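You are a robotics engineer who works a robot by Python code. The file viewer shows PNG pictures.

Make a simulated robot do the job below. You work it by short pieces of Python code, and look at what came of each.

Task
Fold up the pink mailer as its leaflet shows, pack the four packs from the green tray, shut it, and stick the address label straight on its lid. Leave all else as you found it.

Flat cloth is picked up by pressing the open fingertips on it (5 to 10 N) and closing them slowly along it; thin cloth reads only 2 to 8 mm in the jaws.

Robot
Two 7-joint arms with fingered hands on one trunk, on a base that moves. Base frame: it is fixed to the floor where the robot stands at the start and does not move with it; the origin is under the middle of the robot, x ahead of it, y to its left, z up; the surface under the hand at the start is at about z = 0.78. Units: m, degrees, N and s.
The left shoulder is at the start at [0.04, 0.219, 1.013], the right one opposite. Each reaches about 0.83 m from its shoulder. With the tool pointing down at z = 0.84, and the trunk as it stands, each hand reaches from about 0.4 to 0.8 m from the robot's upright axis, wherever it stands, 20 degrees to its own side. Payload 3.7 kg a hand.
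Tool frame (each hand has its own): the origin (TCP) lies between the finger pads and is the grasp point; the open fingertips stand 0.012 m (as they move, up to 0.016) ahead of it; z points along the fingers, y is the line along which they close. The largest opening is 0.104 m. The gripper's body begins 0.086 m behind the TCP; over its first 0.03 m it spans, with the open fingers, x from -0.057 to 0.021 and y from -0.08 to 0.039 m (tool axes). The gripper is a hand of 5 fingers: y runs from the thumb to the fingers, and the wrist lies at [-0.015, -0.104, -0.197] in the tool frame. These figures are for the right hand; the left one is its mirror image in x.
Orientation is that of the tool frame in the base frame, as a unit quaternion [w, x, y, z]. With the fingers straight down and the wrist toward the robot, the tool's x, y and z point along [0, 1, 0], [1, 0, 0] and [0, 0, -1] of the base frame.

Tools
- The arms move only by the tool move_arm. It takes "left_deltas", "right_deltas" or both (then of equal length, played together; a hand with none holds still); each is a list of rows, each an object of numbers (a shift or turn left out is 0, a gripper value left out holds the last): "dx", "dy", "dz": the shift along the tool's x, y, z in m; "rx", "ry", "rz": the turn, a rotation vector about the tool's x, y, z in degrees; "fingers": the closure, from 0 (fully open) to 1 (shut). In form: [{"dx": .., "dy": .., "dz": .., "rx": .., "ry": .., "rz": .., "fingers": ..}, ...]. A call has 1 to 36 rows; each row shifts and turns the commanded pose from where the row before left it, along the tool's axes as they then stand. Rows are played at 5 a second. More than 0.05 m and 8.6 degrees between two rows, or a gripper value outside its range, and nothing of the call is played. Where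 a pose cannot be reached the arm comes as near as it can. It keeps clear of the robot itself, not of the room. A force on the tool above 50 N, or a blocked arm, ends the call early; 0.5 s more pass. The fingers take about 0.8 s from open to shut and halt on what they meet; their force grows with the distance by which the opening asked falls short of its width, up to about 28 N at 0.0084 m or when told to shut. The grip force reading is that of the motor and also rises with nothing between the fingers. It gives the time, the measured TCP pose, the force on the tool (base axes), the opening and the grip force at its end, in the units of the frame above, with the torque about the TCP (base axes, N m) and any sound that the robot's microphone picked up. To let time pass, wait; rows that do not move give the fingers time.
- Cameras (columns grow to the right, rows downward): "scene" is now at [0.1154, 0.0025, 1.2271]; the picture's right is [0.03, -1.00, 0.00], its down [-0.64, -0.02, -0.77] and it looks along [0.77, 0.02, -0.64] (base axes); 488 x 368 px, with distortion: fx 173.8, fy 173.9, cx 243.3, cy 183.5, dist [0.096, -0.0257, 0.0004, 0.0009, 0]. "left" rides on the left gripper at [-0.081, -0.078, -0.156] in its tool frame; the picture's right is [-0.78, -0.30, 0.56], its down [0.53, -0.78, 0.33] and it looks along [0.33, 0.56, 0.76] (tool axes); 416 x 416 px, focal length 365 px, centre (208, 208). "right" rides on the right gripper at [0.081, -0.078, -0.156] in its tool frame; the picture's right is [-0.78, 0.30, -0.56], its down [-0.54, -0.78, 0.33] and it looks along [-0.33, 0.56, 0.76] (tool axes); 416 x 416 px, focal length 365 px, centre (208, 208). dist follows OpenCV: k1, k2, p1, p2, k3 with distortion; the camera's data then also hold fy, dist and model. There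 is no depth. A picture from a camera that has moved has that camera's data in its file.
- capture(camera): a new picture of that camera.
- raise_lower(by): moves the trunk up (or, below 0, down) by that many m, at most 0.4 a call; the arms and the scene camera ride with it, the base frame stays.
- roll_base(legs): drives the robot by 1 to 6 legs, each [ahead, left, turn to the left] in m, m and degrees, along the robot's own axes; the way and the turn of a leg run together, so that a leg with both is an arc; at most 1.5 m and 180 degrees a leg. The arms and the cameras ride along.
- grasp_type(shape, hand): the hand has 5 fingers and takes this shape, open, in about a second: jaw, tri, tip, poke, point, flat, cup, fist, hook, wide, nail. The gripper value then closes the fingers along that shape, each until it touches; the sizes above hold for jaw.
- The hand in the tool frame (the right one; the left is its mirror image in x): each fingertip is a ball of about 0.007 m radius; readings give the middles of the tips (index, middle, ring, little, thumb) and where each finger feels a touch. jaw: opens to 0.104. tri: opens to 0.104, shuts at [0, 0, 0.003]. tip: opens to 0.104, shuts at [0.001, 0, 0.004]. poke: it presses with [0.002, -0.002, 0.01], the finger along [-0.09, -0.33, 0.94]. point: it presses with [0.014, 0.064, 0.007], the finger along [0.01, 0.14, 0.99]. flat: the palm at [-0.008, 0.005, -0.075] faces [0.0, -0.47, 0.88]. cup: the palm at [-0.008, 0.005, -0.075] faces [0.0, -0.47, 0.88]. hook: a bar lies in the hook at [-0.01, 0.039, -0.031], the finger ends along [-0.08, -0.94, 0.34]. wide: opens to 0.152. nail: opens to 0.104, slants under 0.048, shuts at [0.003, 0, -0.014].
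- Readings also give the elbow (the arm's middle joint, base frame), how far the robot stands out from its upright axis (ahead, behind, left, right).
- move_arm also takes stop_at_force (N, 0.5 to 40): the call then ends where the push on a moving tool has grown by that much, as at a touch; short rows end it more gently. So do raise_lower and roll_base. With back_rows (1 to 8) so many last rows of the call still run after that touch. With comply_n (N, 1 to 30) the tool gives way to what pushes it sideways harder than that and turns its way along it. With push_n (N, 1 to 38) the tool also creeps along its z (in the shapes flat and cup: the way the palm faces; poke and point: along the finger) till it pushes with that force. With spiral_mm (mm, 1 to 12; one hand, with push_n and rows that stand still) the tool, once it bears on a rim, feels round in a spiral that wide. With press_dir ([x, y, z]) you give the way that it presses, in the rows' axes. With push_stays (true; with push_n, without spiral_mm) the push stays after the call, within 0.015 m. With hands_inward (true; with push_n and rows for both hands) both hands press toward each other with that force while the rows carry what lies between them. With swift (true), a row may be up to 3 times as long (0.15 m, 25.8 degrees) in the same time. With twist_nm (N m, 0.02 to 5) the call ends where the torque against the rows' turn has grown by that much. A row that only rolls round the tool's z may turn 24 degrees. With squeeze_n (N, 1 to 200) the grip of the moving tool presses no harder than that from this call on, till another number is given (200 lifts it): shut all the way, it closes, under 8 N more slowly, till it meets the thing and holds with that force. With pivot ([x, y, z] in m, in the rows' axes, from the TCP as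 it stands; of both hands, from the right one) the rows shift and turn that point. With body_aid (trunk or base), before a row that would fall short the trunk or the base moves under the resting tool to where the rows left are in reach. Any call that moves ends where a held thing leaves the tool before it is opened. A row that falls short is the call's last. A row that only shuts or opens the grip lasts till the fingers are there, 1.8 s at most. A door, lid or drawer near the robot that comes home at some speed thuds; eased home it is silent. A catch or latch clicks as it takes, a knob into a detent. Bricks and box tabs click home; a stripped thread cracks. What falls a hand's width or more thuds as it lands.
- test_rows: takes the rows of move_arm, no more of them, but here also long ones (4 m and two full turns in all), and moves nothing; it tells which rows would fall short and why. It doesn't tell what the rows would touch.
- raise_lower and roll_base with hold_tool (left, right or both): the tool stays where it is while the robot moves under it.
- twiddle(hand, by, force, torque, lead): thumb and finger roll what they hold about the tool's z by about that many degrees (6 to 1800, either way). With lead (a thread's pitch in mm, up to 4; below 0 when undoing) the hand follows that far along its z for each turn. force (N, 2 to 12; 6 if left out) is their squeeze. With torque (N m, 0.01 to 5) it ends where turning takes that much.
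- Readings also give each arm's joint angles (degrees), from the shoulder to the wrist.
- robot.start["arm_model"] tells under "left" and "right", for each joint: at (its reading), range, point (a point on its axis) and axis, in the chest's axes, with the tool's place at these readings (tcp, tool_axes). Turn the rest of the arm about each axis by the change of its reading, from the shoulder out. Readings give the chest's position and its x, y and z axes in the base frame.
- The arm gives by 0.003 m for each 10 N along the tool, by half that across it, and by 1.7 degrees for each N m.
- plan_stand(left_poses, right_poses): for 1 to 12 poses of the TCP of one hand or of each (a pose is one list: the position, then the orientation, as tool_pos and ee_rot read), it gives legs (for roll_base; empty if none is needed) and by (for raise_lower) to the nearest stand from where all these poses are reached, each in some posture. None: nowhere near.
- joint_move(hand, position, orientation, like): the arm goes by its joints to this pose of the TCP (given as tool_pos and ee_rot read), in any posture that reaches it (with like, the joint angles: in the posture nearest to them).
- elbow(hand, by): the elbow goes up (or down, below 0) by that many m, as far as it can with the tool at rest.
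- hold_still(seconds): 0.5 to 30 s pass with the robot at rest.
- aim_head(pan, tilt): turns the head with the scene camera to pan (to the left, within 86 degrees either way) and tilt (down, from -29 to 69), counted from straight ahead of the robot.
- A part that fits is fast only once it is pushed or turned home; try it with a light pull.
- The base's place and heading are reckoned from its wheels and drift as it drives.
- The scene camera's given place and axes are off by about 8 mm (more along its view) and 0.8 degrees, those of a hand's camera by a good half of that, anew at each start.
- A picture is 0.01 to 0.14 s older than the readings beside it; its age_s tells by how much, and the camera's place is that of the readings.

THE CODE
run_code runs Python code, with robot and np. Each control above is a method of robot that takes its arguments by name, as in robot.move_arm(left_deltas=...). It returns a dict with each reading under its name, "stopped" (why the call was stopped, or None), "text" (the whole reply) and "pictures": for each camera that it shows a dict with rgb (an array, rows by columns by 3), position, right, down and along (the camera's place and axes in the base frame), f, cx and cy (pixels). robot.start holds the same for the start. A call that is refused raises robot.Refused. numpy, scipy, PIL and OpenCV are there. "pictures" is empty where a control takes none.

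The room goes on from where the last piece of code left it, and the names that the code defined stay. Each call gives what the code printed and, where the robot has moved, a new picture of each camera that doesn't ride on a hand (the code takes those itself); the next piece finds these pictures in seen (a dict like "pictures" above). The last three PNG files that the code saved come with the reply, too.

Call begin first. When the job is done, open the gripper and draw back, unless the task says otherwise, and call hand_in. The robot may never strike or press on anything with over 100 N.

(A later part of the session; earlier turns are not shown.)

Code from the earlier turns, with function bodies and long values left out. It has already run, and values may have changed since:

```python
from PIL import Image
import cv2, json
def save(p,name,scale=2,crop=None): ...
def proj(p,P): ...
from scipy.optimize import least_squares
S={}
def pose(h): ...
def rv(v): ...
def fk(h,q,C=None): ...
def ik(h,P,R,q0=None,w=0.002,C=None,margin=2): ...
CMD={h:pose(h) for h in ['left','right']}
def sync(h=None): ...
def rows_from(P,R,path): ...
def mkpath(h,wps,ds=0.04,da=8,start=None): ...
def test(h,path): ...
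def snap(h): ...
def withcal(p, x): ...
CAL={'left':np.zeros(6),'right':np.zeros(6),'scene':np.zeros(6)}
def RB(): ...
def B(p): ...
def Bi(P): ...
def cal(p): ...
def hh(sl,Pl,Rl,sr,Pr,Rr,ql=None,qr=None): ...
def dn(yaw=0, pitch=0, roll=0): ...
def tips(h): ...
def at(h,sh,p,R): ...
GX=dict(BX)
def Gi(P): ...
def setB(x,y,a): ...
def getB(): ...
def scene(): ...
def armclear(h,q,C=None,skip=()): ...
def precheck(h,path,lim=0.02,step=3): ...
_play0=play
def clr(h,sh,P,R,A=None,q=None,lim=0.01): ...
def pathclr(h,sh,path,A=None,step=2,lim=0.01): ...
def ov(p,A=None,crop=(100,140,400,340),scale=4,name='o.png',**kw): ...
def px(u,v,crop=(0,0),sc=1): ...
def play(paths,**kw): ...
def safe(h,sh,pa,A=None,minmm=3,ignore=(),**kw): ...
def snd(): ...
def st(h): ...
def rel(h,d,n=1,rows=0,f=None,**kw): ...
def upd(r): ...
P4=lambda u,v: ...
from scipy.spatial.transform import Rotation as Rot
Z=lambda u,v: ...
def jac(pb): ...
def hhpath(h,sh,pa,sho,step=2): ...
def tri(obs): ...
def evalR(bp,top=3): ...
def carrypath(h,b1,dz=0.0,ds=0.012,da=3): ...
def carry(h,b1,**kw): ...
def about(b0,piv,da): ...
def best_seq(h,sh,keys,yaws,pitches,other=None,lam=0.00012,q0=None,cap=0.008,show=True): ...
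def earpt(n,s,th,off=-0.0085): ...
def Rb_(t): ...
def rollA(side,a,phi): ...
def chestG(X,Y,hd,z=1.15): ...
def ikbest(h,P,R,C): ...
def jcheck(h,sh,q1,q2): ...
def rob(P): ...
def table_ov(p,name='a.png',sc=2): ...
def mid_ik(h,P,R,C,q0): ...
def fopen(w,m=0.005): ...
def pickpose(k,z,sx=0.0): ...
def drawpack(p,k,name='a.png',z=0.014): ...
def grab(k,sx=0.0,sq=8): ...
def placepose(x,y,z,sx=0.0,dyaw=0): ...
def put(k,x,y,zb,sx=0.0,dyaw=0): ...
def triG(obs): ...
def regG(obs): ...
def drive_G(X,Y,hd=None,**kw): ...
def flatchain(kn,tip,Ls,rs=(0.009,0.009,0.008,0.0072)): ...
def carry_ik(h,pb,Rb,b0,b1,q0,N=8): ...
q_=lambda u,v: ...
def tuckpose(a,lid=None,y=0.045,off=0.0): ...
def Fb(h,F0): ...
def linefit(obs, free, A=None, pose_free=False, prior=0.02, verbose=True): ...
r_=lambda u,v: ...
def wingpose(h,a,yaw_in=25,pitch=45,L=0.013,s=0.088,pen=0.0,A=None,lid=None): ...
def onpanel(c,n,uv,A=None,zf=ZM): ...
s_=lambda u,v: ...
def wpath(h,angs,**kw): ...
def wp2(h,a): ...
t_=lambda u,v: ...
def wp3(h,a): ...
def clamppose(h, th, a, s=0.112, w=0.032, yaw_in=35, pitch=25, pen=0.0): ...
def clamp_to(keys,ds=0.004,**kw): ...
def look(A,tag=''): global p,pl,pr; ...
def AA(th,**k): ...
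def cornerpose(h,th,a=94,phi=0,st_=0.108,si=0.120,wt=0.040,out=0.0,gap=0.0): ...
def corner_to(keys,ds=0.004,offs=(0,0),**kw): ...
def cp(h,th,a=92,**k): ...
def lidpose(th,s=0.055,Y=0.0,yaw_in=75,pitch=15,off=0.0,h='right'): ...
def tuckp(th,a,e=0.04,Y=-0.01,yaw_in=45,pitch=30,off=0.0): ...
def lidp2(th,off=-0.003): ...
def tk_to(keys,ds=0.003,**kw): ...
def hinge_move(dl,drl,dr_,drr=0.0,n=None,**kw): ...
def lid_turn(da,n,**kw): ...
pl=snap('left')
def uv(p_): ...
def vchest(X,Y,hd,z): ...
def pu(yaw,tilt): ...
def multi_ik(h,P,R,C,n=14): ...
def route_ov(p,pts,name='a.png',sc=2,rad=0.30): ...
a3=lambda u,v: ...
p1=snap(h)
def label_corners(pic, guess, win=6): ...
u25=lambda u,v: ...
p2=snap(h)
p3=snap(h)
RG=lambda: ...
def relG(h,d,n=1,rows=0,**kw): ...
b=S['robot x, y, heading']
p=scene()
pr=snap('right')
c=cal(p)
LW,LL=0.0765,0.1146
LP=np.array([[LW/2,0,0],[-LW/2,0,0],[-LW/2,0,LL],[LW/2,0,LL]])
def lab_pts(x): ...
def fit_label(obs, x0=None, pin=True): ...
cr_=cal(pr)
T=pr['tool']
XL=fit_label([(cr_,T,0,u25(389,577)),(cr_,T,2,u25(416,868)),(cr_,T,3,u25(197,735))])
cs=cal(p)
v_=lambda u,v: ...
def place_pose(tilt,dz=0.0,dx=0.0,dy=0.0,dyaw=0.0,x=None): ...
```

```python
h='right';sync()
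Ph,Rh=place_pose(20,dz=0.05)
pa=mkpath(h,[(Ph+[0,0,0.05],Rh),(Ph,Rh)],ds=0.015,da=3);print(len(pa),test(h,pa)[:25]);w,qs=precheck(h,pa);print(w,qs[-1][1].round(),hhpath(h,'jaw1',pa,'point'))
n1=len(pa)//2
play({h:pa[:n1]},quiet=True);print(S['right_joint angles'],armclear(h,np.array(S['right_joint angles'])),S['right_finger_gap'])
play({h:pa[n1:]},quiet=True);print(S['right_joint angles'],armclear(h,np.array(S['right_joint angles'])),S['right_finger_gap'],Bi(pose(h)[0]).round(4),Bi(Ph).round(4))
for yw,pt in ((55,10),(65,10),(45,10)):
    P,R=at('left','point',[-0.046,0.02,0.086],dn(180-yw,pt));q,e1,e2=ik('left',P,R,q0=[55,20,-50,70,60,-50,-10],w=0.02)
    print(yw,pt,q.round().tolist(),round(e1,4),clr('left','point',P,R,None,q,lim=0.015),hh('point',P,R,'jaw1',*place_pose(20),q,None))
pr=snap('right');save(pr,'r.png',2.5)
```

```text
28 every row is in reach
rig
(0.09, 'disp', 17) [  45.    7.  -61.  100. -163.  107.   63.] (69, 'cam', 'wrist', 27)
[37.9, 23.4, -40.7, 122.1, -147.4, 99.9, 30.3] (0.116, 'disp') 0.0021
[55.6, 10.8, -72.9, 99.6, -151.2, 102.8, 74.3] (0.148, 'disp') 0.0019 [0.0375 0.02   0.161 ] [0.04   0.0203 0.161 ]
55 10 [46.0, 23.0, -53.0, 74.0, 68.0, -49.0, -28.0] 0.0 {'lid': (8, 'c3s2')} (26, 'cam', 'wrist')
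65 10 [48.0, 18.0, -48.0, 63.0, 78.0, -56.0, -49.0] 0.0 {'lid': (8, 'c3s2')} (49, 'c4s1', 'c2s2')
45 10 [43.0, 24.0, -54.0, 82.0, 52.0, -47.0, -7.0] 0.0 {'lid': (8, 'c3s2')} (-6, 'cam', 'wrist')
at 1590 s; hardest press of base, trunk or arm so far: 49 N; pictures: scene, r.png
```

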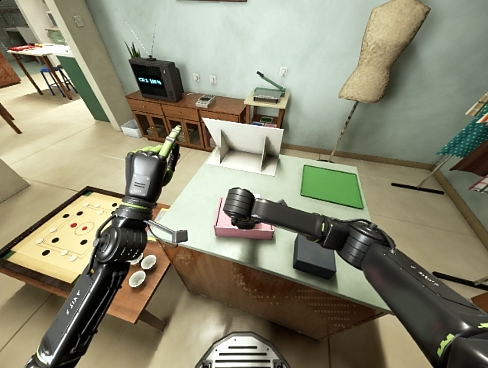

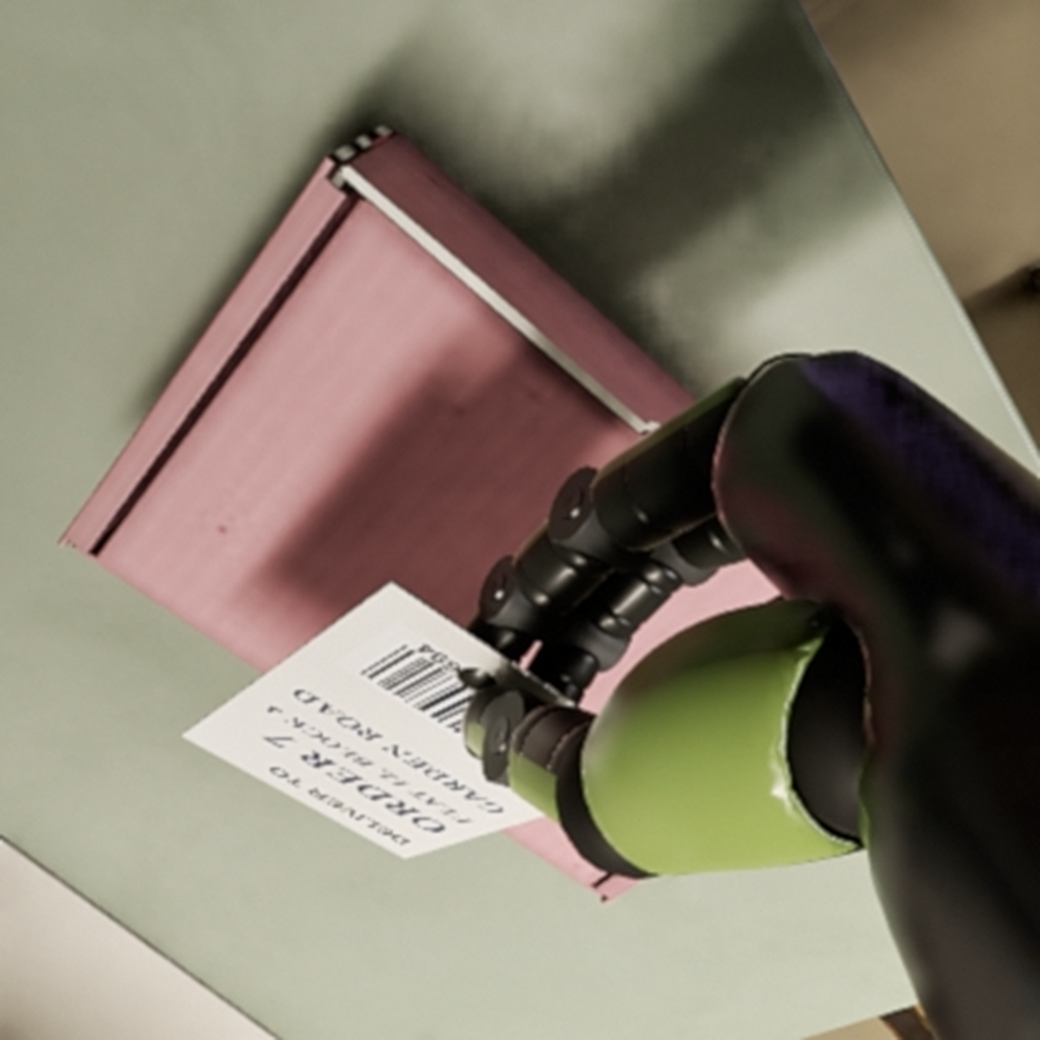

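```python
h='left';RT=dn(112,10)
qv,e1,e2=ik(h,*at(h,'point',[-0.046,-0.12,0.16],RT),q0=[48,30,-48,80,78,-56,-40],w=0.02);print(qv.round(),e1)
q1=np.array(S['left_joint angles'],float);jcheck(h,'point',q1,qv)
print(min((hh('point',*fk(h,q1+(qv-q1)*t)[:2],'jaw1',*pose('right'),q1+(qv-q1)*t,S['right_joint angles']),round(t,2)) for t in np.linspace(0,1,15)))
pa=mkpath(h,[at(h,'point',[0.0,-0.22,0.33],dn(150,45)),at(h,'point',[-0.046,-0.16,0.22],dn(120,15)),at(h,'point',[-0.046,-0.07,0.12],RT)],ds=0.03,da=6)
print(len(pa),hhpath(h,'point',pa,'jaw1'),pathclr(h,'point',pa),test(h,pa)[:200]);w,qs=precheck(h,pa);print(w,[q.round().tolist() for _,q,_,_ in qs[::2]])
```

```text
[ 54.  32. -42.  63.  91. -71. -60.] 1.6351261438640603e-05
{'B': (52, 'c3s2', np.float64(0.8)), 'sR': (51, 'c3s2', np.float64(0.8)), 'rR': (51, 'c3s2', np.float64(0.85)), 'eBR': (55, 'c3s2', np.float64(0.8)), 'lid': (54, 'c3s2', np.float64(0.8)), 'wR': (54, 'c3s2', np.float64(0.85)), 'iR': (53, 'c3s2', np.float64(0.85))} [[-0.16, 0.17, 0.3], [-0.12, 0.17, 0.18], [-0.13, 0.16, 0.13]]
((55, 'cam', 'wrist'), np.float64(0.14))
21 (86, 'cam', 'arm', 0) {} every row is in reach
left fingertips at the last pose, as now bent (base frame): [[0.615, 0.176, 0.902], [0.62, 0.258, 0.946], [0.634, 0.266, 0.951], [0.646, 0.269, 0.955], [0.604, 0.21, 0.923]]
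(0.183, 'table', 20) [[2.0, 50.0, -10.0, 131.0, -26.0, -17.0, 65.0], [60.0, 77.0, -75.0, 109.0, -21.0, 4.0, 99.0], [83.0, 56.0, -96.0, 80.0, -43.0, 38.0, 116.0], [76.0, 34.0, -99.0, 62.0, -46.0, 42.0, 110.0]]
at 1590 s; hardest press of base, trunk or arm so far: 49 N; pictures: scene
```

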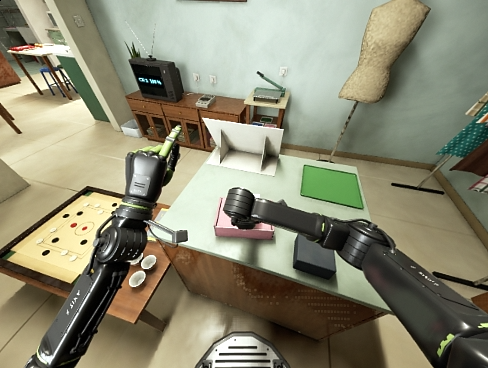

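```python
safe(h,'point',pa);print(S['left_joint angles'],Bi(tips(h))[0].round(4),hh('point',*pose('left'),'jaw1',*pose('right'),S['left_joint angles'],S['right_joint angles']))
def snap2():
    global pl,pr
    pl=snap('left');pr=robot.capture(camera='right')['pictures']['right'];pr['tool']=pose('right');pr['hand']='right'
def ovl(pic,name,x=None,sc=2.5,box=True):
    c_=cal(pic);im=cv2.resize(pic['rgb'],None,fx=sc,fy=sc,interpolation=cv2.INTER_CUBIC).copy()
    def pl_(Pw,col):
        U=((proj(c_,np.array(Pw))+.5)*sc-.5);cv2.polylines(im,[np.round(U*16).astype(np.int32)],True,col,1,cv2.LINE_AA,4)
    if box:
        pl_([B(q) for q in ([-0.075,-0.1165,0.0745],[0.0755,-0.1165,0.0745],[0.0755,0.1165,0.0745],[-0.075,0.1165,0.0745])],(0,0,255))
        pl_([B([x_,y_,lidz(x_)]) for x_,y_ in ((-LL/2,0.02-LW/2),(LL/2,0.02-LW/2),(LL/2,0.02+LW/2),(-LL/2,0.02+LW/2))],(0,200,0))
    if x is not None:
        P,R=pose('right');pl_(lab_pts(x)@R.T+P,(255,0,0))
    Image.fromarray(im).save(name)
lidz=lambda x_:0.0745-(x_+0.074)*0.042
snap2();ovl(pl,'l.png',XL);ovl(pr,'r.png',XL)
```

```text
[85.9, 32.2, -118.2, 63.0, -23.1, 36.5, 99.0] [-0.048  -0.0697  0.1219] (94, 'c3s1', 'c2s2')
at 1596 s; hardest press of base, trunk or arm so far: 49 N; pictures: scene, l.png, r.png
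```

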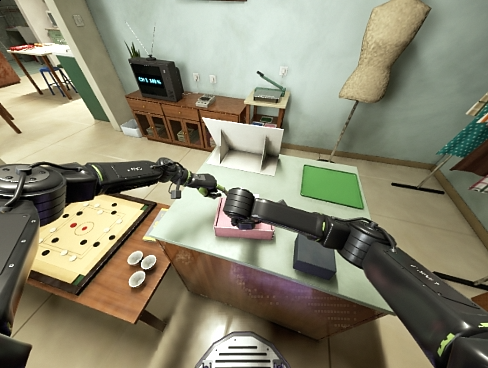

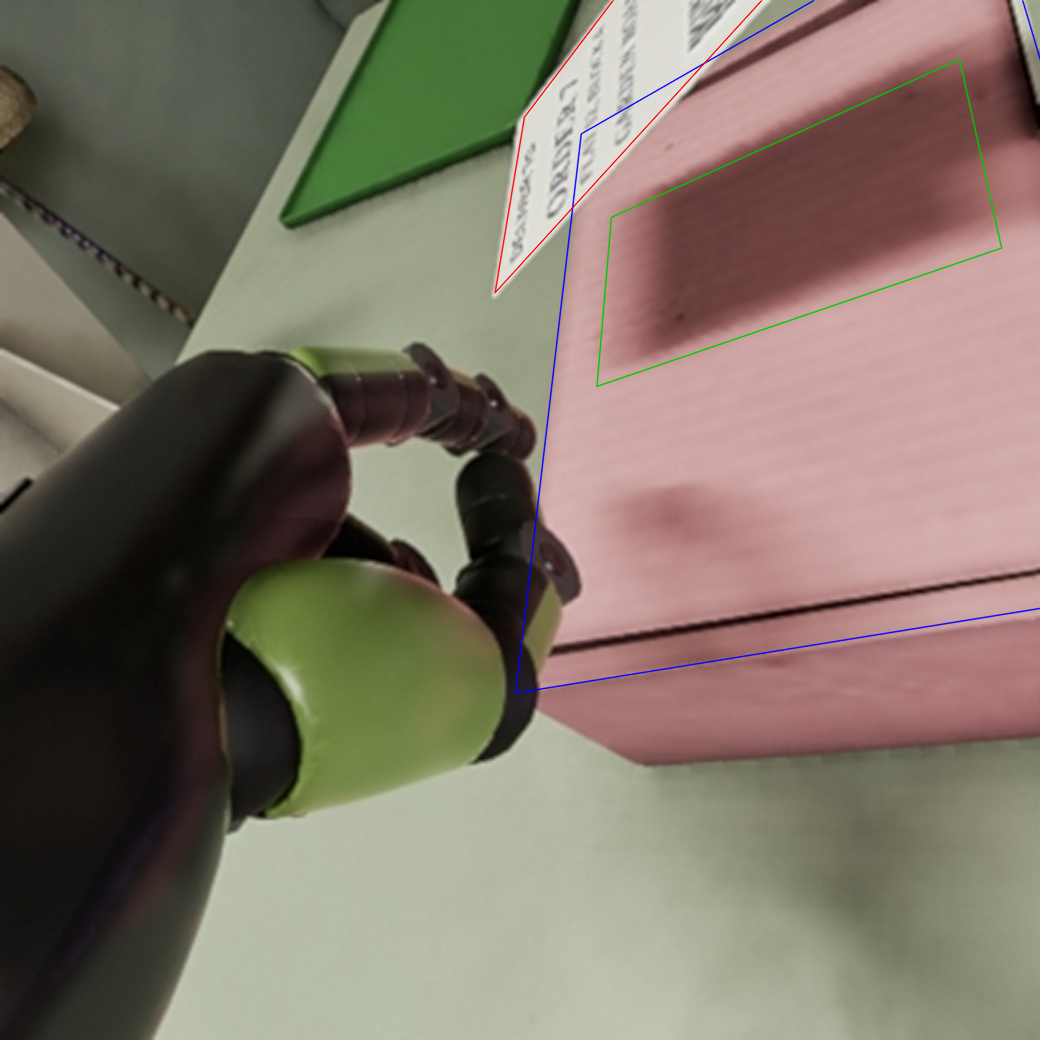

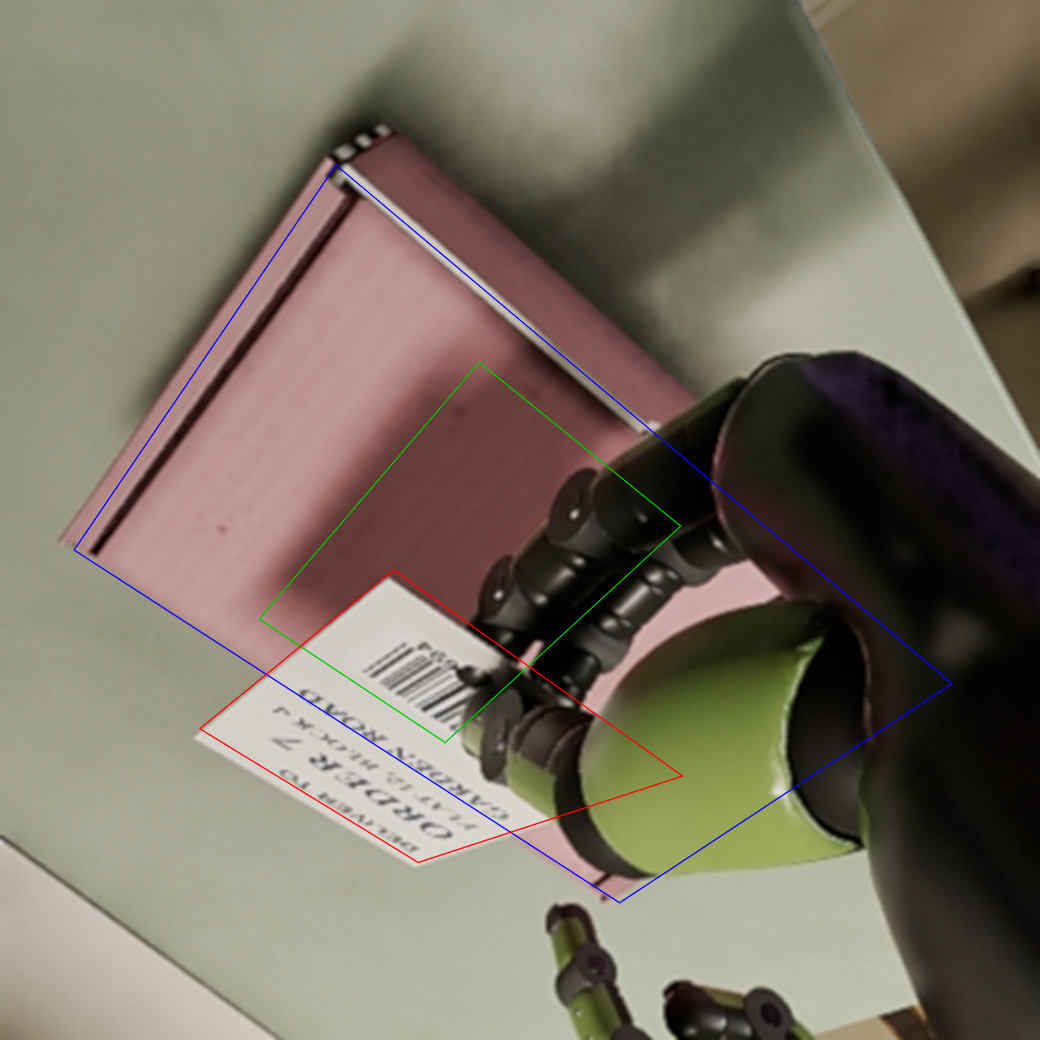

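```python
print(CAL)
for pic in (pl,pr):
    P,R=pic['tool'];print(pic['hand'],(R.T@(np.array(pic['position'])-P)).round(4),(R.T@np.array(pic['along'])).round(4),(R.T@np.array(pic['right'])).round(4),pic.get('age_s'))
for pic in (p1,p2,p3):
    P,R=pic['tool'];print(pic['hand'],(R.T@(np.array(pic['position'])-P)).round(4),(R.T@np.array(pic['along'])).round(4),(R.T@np.array(pic['right'])).round(4))
r=robot.capture(camera='right');print([k for k in r if k!='text'][:40])
```

```text
{'left': array([-0.004126  , -0.00083629, -0.0017538 ,  0.0031947 ,  0.00145511,
        0.00612874]), 'right': array([ 0.00170458, -0.00236899,  0.00054282,  0.00459898,  0.00279977,
        0.00470378]), 'scene': array([-0.00385057,  0.00224075, -0.00784996, -0.00029544, -0.00181118,
       -0.00450774])}
left [-0.0801 -0.0798 -0.1551] [0.3338 0.556  0.7612] [-0.7754 -0.2973  0.5572] 0.026
right [ 0.0821 -0.0798 -0.1564] [-0.3343  0.5546  0.7619] [-0.7762  0.2964 -0.5565] 0.032
right [ 0.081  -0.0796 -0.1551] [-0.3323  0.5562  0.7618] [-0.7771  0.2962 -0.5552]
right [ 0.0803 -0.0789 -0.1547] [-0.3331  0.5559  0.7615] [-0.7756  0.2977 -0.5566]
right [ 0.0823 -0.078  -0.155 ] [-0.336   0.5544  0.7613] [-0.7755  0.296  -0.5578]
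['stopped', 'taken', 'pictures']
at 1596 s; hardest press of base, trunk or arm so far: 49 N; pictures: none, as the robot has not moved
```

```python
def cal2(pic):
    h_=pic['hand'];m=np.array([1,1,1.]) if h_=='right' else np.array([-1,1,1.]);P,R=pic['tool'];q=dict(pic)
    al=np.array([-0.334,0.5555,0.7616])*m;ri=np.array([-0.776,0.2966,-0.5565])*m*(1 if h_=='right' else -1);al/=np.linalg.norm(al);ri-=al*(ri@al);ri/=np.linalg.norm(ri)
    q['position']=P+R@(np.array([0.081,-0.079,-0.1555])*m);q['along']=R@al;q['right']=R@ri;q['down']=R@np.cross(al,ri);return withcal(q,CAL[h_])
def boxfit(obs,w=1):
    b0=np.array(getB())
    def f(x):
        setB(*x);e=[]
        for c_,a,b_,us in obs:
            if b_ is None: e+=list(proj(c_,B(a))-np.array(us));continue
            A_,B_=proj(c_,B(a)),proj(c_,B(b_));d=(B_-A_)/np.linalg.norm(B_-A_)
            for u in us: v=np.array(u)-A_;e.append(d[0]*v[1]-d[1]*v[0])
        return np.array(e)
    s=least_squares(f,b0,x_scale=[.001,.001,.3],loss='soft_l1');print('box',s.x.round(4),'res',f(s.x).round(1));return s.x
cl_,cr_=cal2(pl),cal2(pr);Z=0.0745
oR=[(cr_,[0.075,0.1165,Z],None,u25(329,157)),(cr_,[-0.075,0.1165,Z],None,u25(59,542)),(cr_,[-0.075,-0.1165,Z],None,u25(604,901)),(cr_,[0.075,-0.1,0.073],[0.075,0.1,0.073],[u25(400,213),u25(600,393)]),(cr_,[-0.07,0.1055,0.073],[0.07,0.1055,0.07],[u25(300,261),u25(110,534)])]
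oL=[(cl_,[-0.07,-0.1165,Z],[0.07,-0.1165,Z],[u25(600,682),u25(1000,619)]),(cl_,[-0.07,-0.1055,Z],[0.07,-0.1055,0.072],[u25(600,642),u25(1000,578)]),(cl_,[-0.0755,-0.1,Z],[-0.0755,0.1,Z],[u25(549,400),u25(569,230)]),(cl_,[0.075,-0.1,0.073],[0.075,0.1,0.073],[u25(1025,50)])]
b00=np.array(getB());print(b00)
bR=boxfit(oR);bL=boxfit(oL);bRL=boxfit(oR+oL)
T=pr['tool']
XL=fit_label([(cr_,T,0,u25(391,576)),(cr_,T,2,u25(416,866)),(cr_,T,3,u25(195,737))])
XLb=fit_label([(cr_,T,0,u25(391,576)),(cr_,T,2,u25(416,866)),(cr_,T,3,u25(195,737)),(cl_,T,2,u25(494,297)),(cl_,T,3,u25(519,117))])
for x in (XL,XLb): print(Bi(lab_pts(x)@T[1].T+T[0]).round(4))
```

```text
[-1.46680407e-01 -3.07780462e-02  1.92808034e+02]
box [-1.45100e-01 -3.34000e-02  1.91826e+02] res [-0.6 -0.5 -0.2 -0.8  0.1  0.6  1.1 -0.7 -3.8  0. ]
box [-1.456000e-01 -3.060000e-02  1.925482e+02] res [ 0.  -0.8 -0.3  1.6  1.6  1.  -1.2]
box [-1.451000e-01 -3.230000e-02  1.917085e+02] res [ 1.1  1.   0.9 -0.1  0.5  1.4  1.2 -0.4 -5.7 -1.3  3.5  1.3  3.1  3.4
  1.9  0.4 -2.1]
label [-0.0014  0.0023 -0.01  ] [ 6.2 -1.1  3.8] res [-0.   0.1  0.2  0.1 -0.2 -0.1 -0.1]
label [-0.0011  0.0021 -0.0108] [ 6.2 -1.1  3.5] res [ 0.1 -0.2  0.4 -0.2 -0.4 -0.2 -0.2  0.1 -0.2  0.1  0.3]
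[[ 0.0485  0.0551  0.1624]
 [ 0.0503 -0.0213  0.1608]
 [-0.0578 -0.0231  0.1226]
 [-0.0595  0.0534  0.1242]]
[[ 0.0491  0.0553  0.1631]
 [ 0.051  -0.0211  0.1611]
 [-0.057  -0.0228  0.1229]
 [-0.0589  0.0537  0.1248]]
at 1596 s; hardest press of base, trunk or arm so far: 49 N; pictures: none, as the robot has not moved
```

```python
setB(-0.1452,-0.0328,191.95);XL=XLb;cal=(lambda f0:(lambda pic:cal2(pic) if pic['hand']!='scene' else f0(pic)))(cal)
h='right';sync(h)
P,R=place_pose(20,dz=0.006)
pa=mkpath(h,[place_pose(20,dz=0.025),(P,R)],ds=0.008,da=2);print(test(h,pa)[:25],hhpath(h,'jaw1',pa,'point'),precheck(h,pa)[0])
play({h:pa+[pa[-1]]*2},quiet=True,stop_at_force=4);print(S['stopped'],S['right_joint angles'],armclear(h,np.array(S['right_joint angles'])),((pose(h)[0]-P)@RB()).round(4))
snap2();ovl(pl,'l.png',XL);ovl(pr,'r.png',XL)
```

```text
every row is in reach
rig (94, 'c3s1', 'c2s2', 0) (0.129, 'table', 6)
None [59.6, 13.6, -83.9, 97.3, -146.5, 92.9, 82.9] (0.13, 'table') [-0.0005  0.0005  0.0003]
at 1600 s; hardest press of base, trunk or arm so far: 49 N; pictures: scene, l.png, r.png
```

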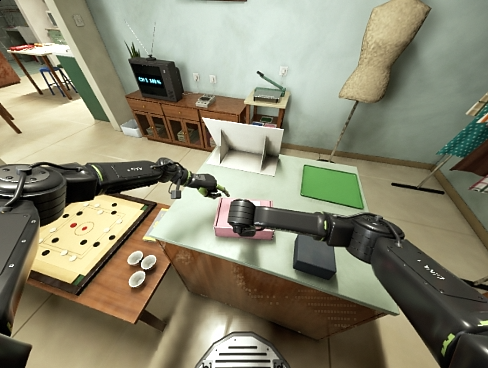

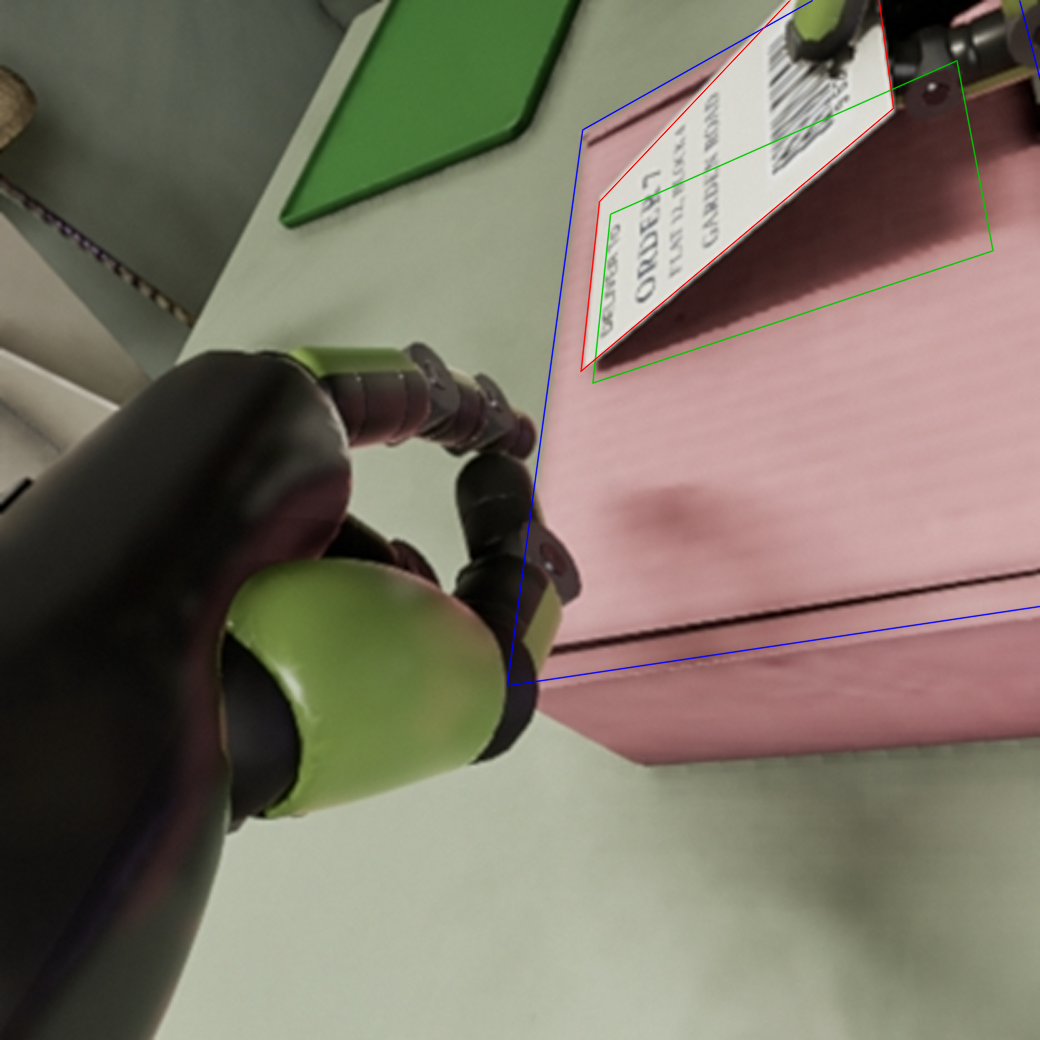

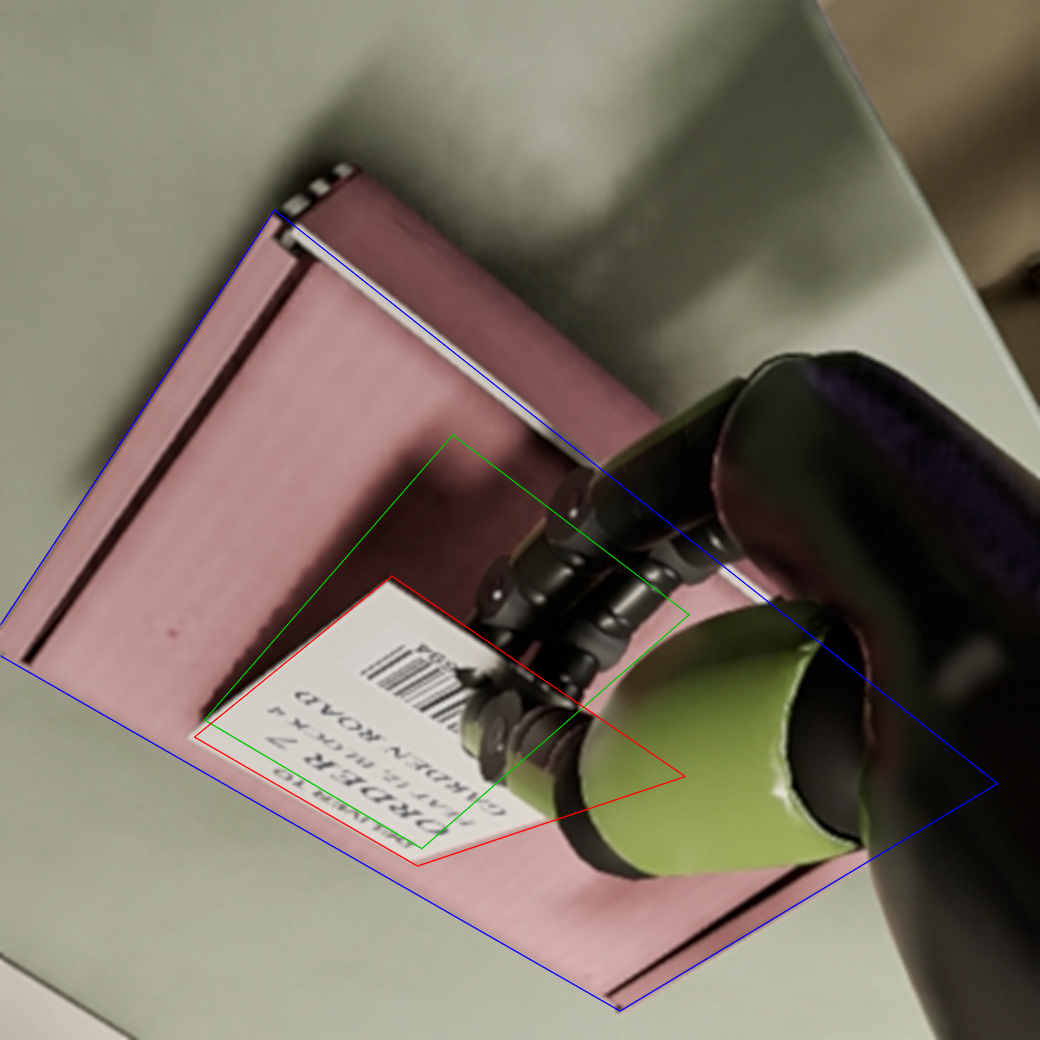

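```python
F0r=np.array(S['right_ft_force'])
P,R=place_pose(20,dz=-0.0015,dx=0.0005,dy=-0.0005)
play({h:mkpath(h,[(P,R)],ds=0.002)+[(P,R)]*2},quiet=True,stop_at_force=3);print(S['stopped'],Fb(h,F0r),((pose(h)[0]-P)@RB()).round(4),snd(),S['right_finger_gap'])
snap2();ovl(pl,'l.png',XL);ovl(pr,'r.png',XL)
```

```text
None [0.9 0.8 0.7] [-0.0009  0.0012  0.0008] [] 0.0019
at 1602 s; hardest press of base, trunk or arm so far: 49 N; pictures: scene, l.png, r.png
```

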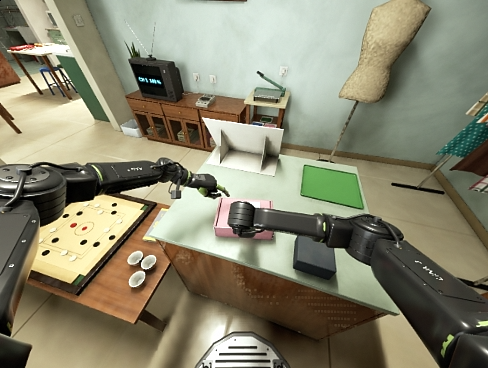

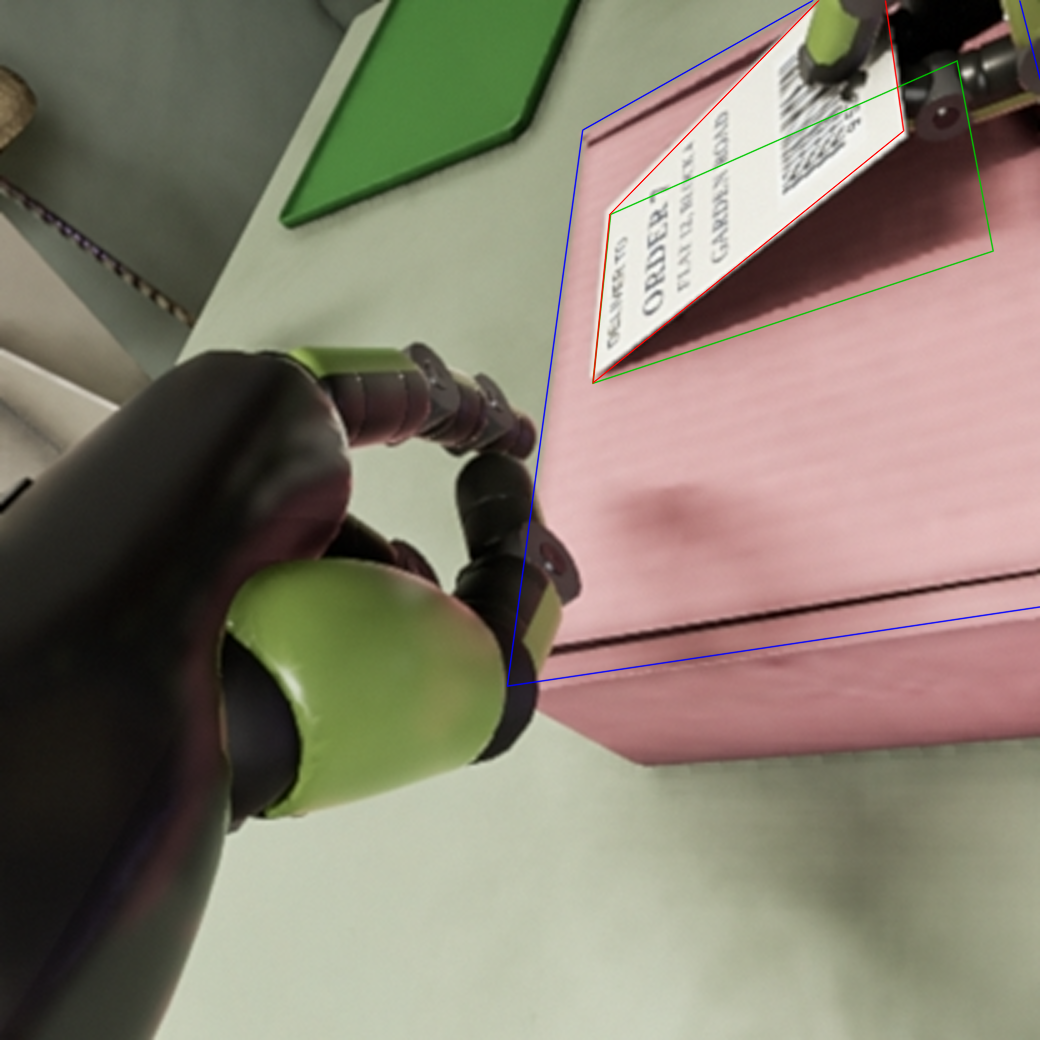

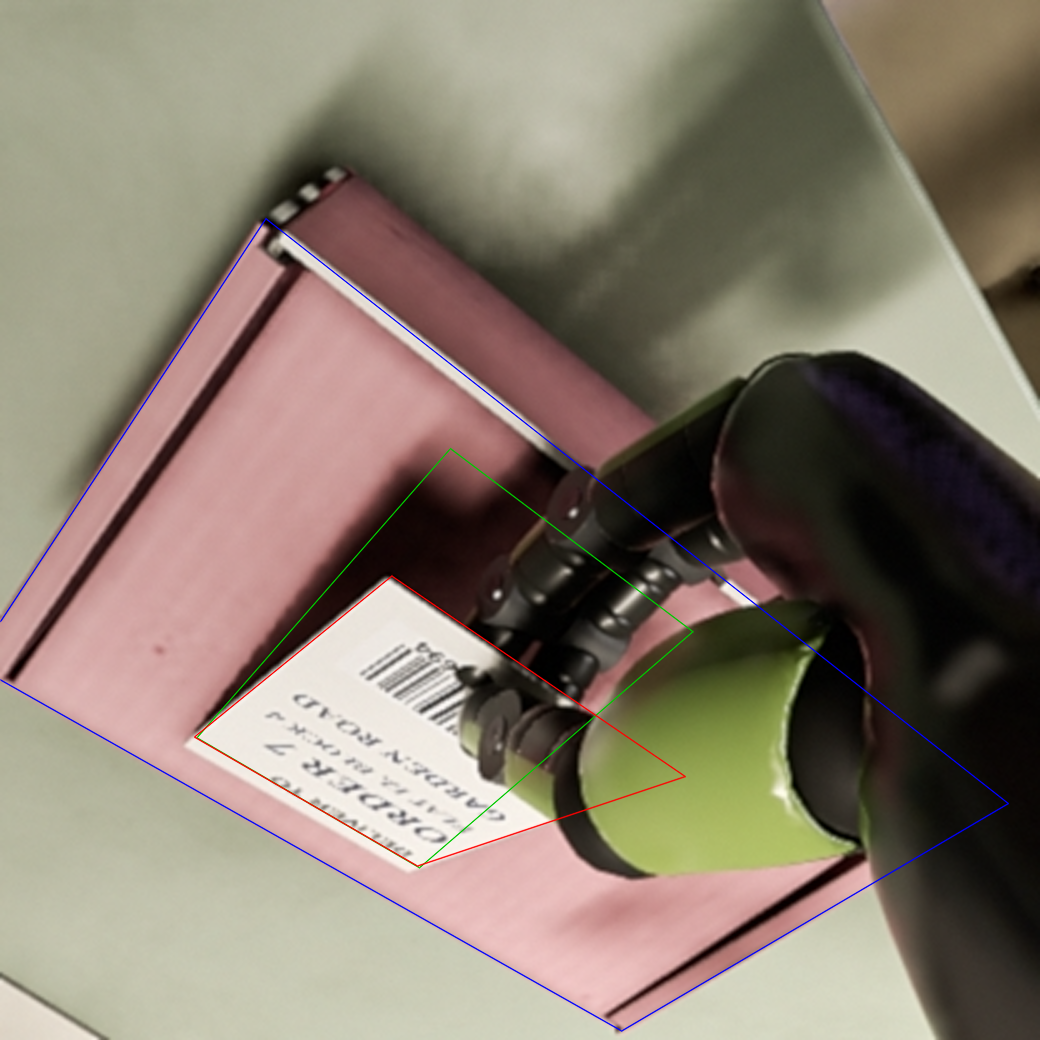

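```python
P,R=CMD[h]
rows=rows_from(P,R,[(P+[0,0,0.001*i],R) for i in (0,1,2,3,3)])
for r_i,f_ in zip(rows,(0.96,0.92,0.89,0.86,0.86)): r_i['fingers']=f_
upd(robot.move_arm(right_deltas=rows));CMD[h]=(P+[0,0,0.003],R)
print(S['stopped'],S['right_finger_gap'],S.get('right_touch'),Bi(tips(h))[[0,1,4]].round(4),snd())
snap2();ovl(pl,'l.png');ovl(pr,'r.png')
```

```text
None 0.0138 None [[0.0426 0.0331 0.0983]
 [0.043  0.0152 0.0974]
 [0.0313 0.0236 0.1246]] []
at 1604 s; hardest press of base, trunk or arm so far: 49 N; pictures: scene, l.png, r.png
```

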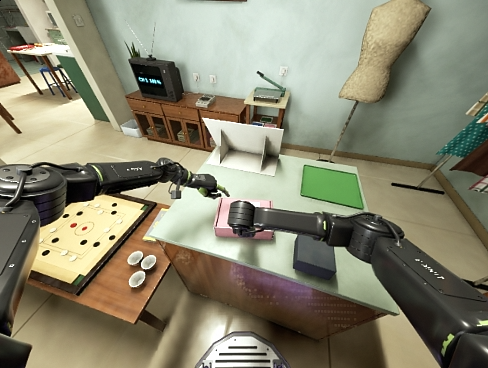

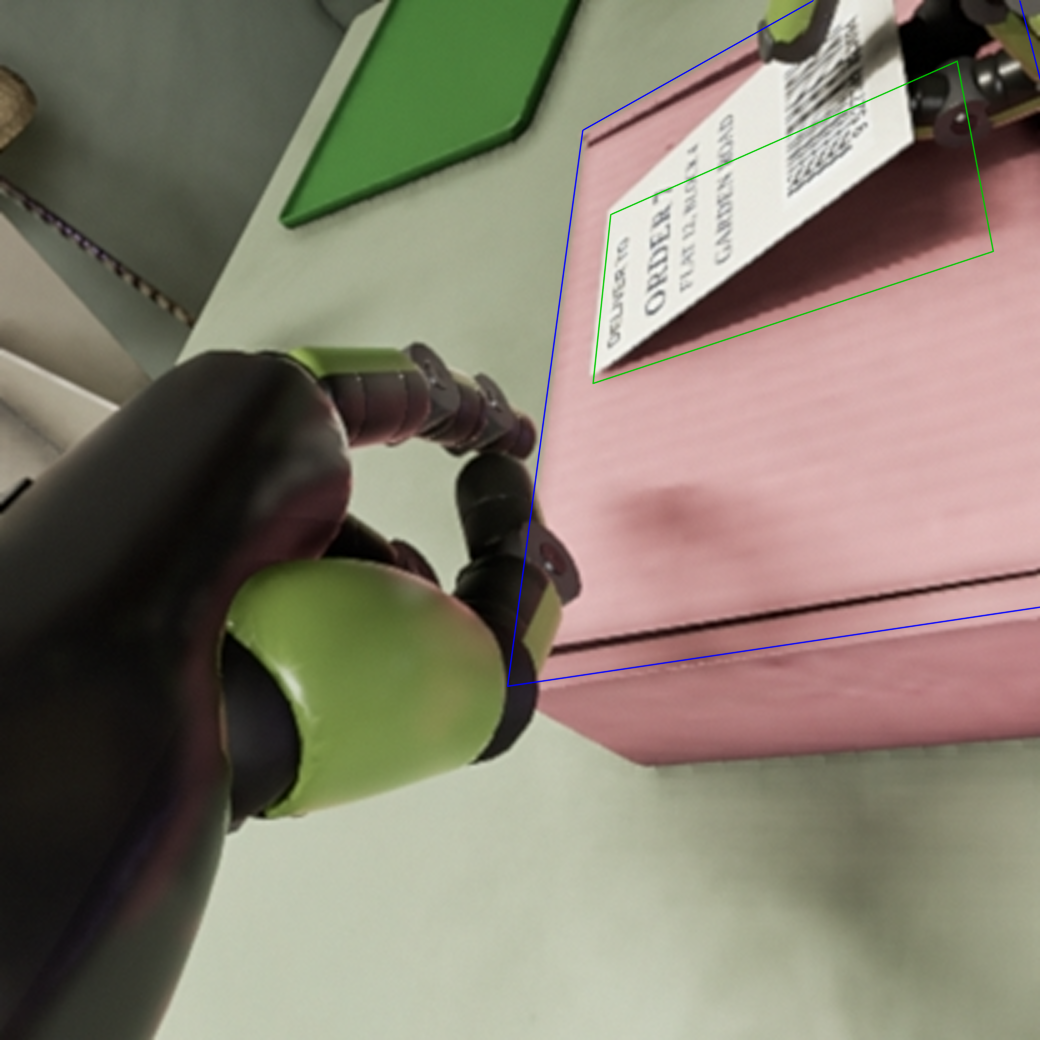

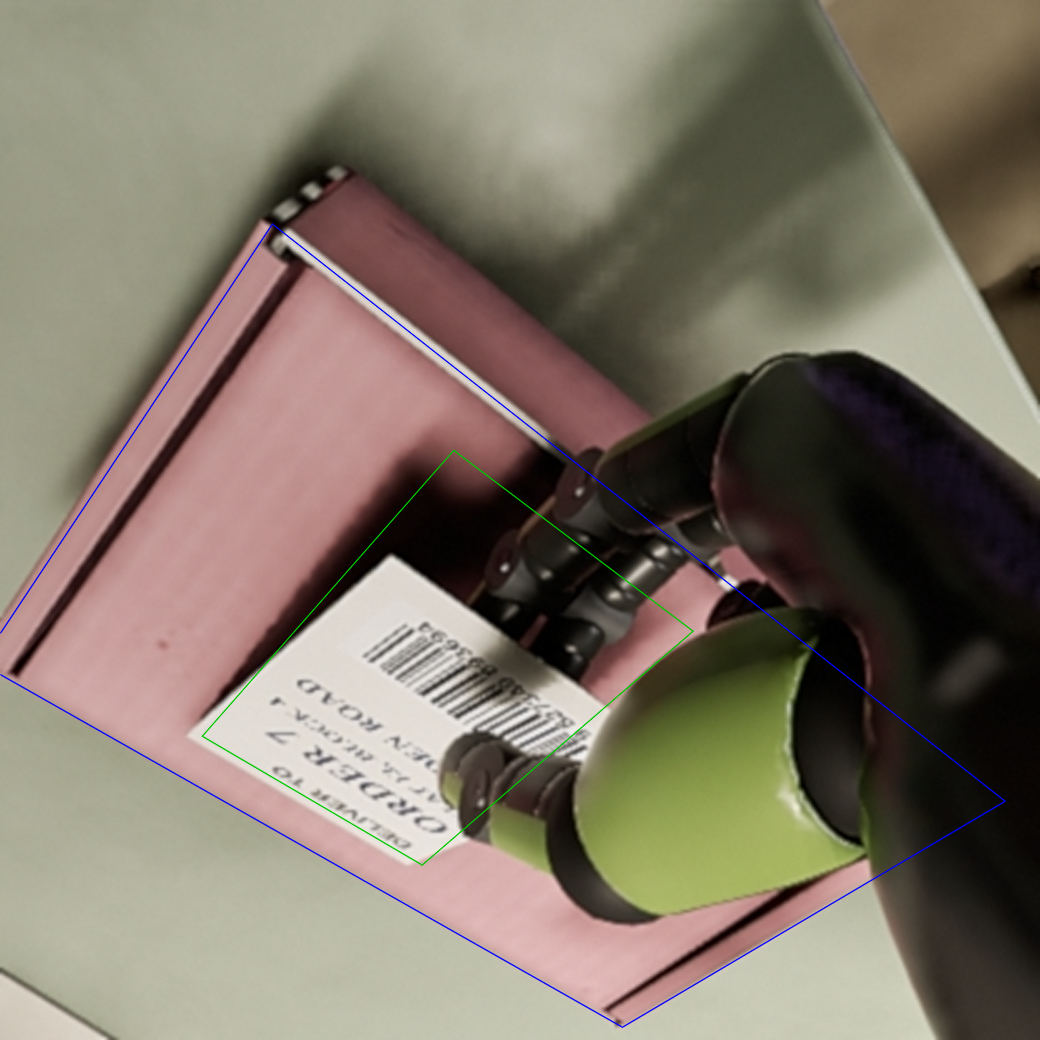

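```python
rel(h,[0.006,0,0.001],n=3,rows=1);print(Bi(tips(h))[[0,1]].round(4),S.get('right_touch'),snd())
snap2();ovl(pl,'l.png');ovl(pr,'r.png')
```

```text
[[0.0474 0.0303 0.0993]
 [0.0478 0.0124 0.0984]] None []
at 1606 s; hardest press of base, trunk or arm so far: 49 N; pictures: scene, l.png, r.png
```

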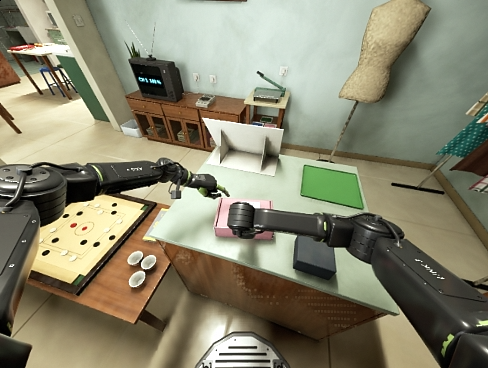

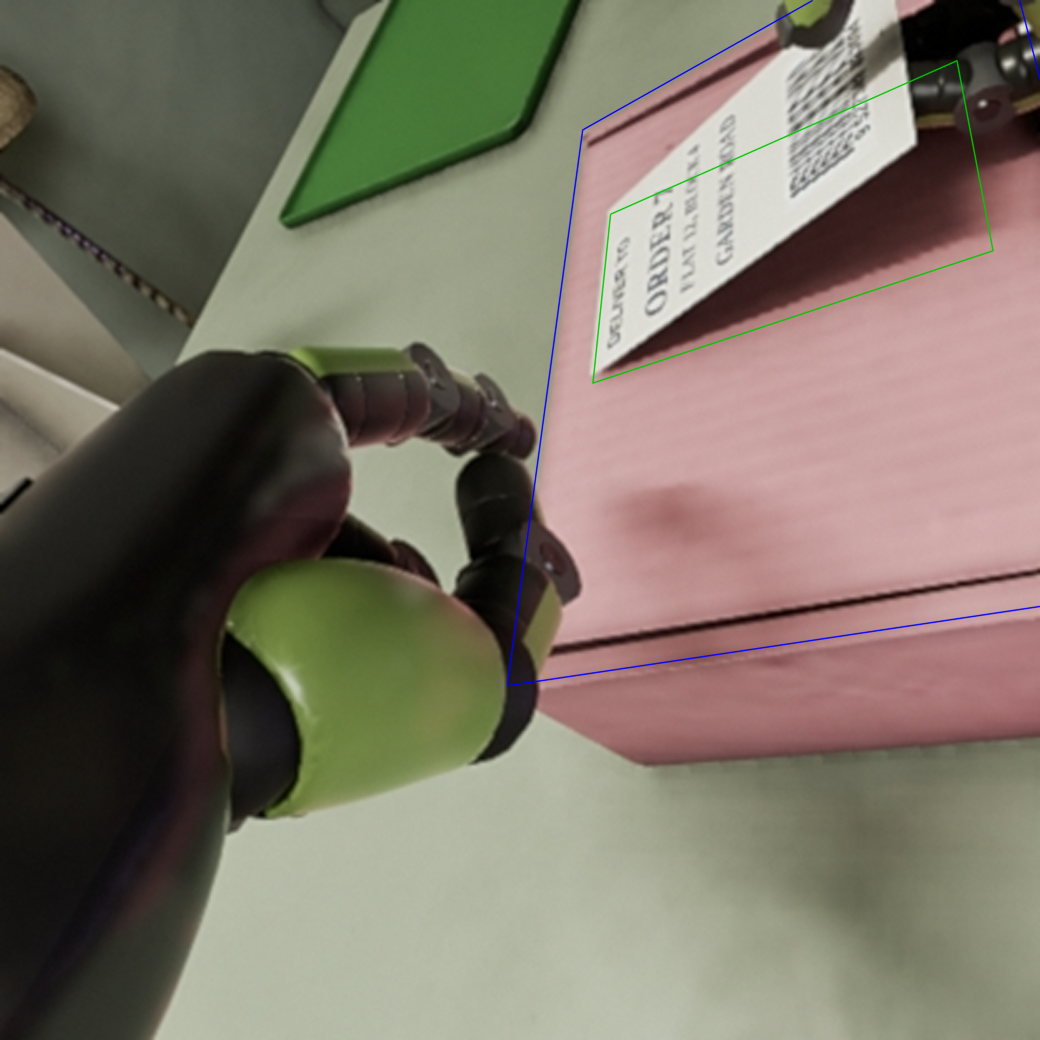

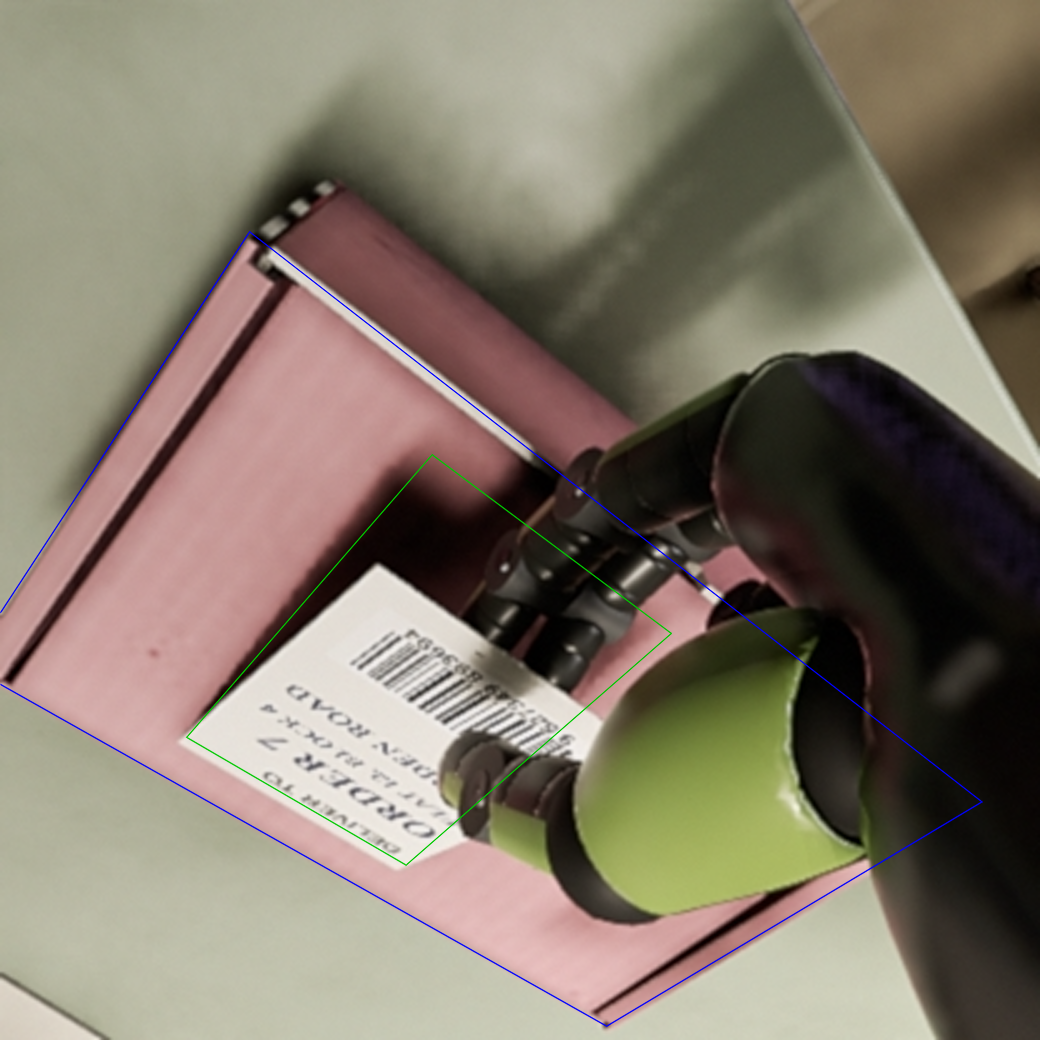

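```python
P,R=CMD[h];print([clr('right',('jaw0','jaw1',0.86),P+RB()@np.array(d),R,lim=0.02) for d in ([0,0,0],[0.003,0,-0.001],[0.012,0,-0.003],[0.028,0,-0.003])])
pa=[(P+RB()@np.array(d),R) for d in ([0.002,0,-0.0005],[0.004,0,-0.001],[0.014,0,-0.002],[0.028,0,-0.002],[0.034,0,0.0],[0.034,0,0.0])]
_play0({h:pa},quiet=True,tol=0.02);print(S['stopped'],snd())
snap2();ovl(pl,'l.png');ovl(pr,'r.png')
```

```text
[{'F': (11, 'c1s1'), 'lid': (17, 'c1s1'), 'tuck': (17, 'c1s1')}, {'F': (10, 'c1s1'), 'lid': (16, 'c1s1'), 'tuck': (16, 'c1s1')}, {'F': (9, 'c1s1'), 'lid': (16, 'c1s1'), 'tuck': (16, 'c1s1')}, {'F': (14, 'c1s2')}]
None []
at 1608 s; hardest press of base, trunk or arm so far: 49 N; pictures: scene, l.png, r.png
```

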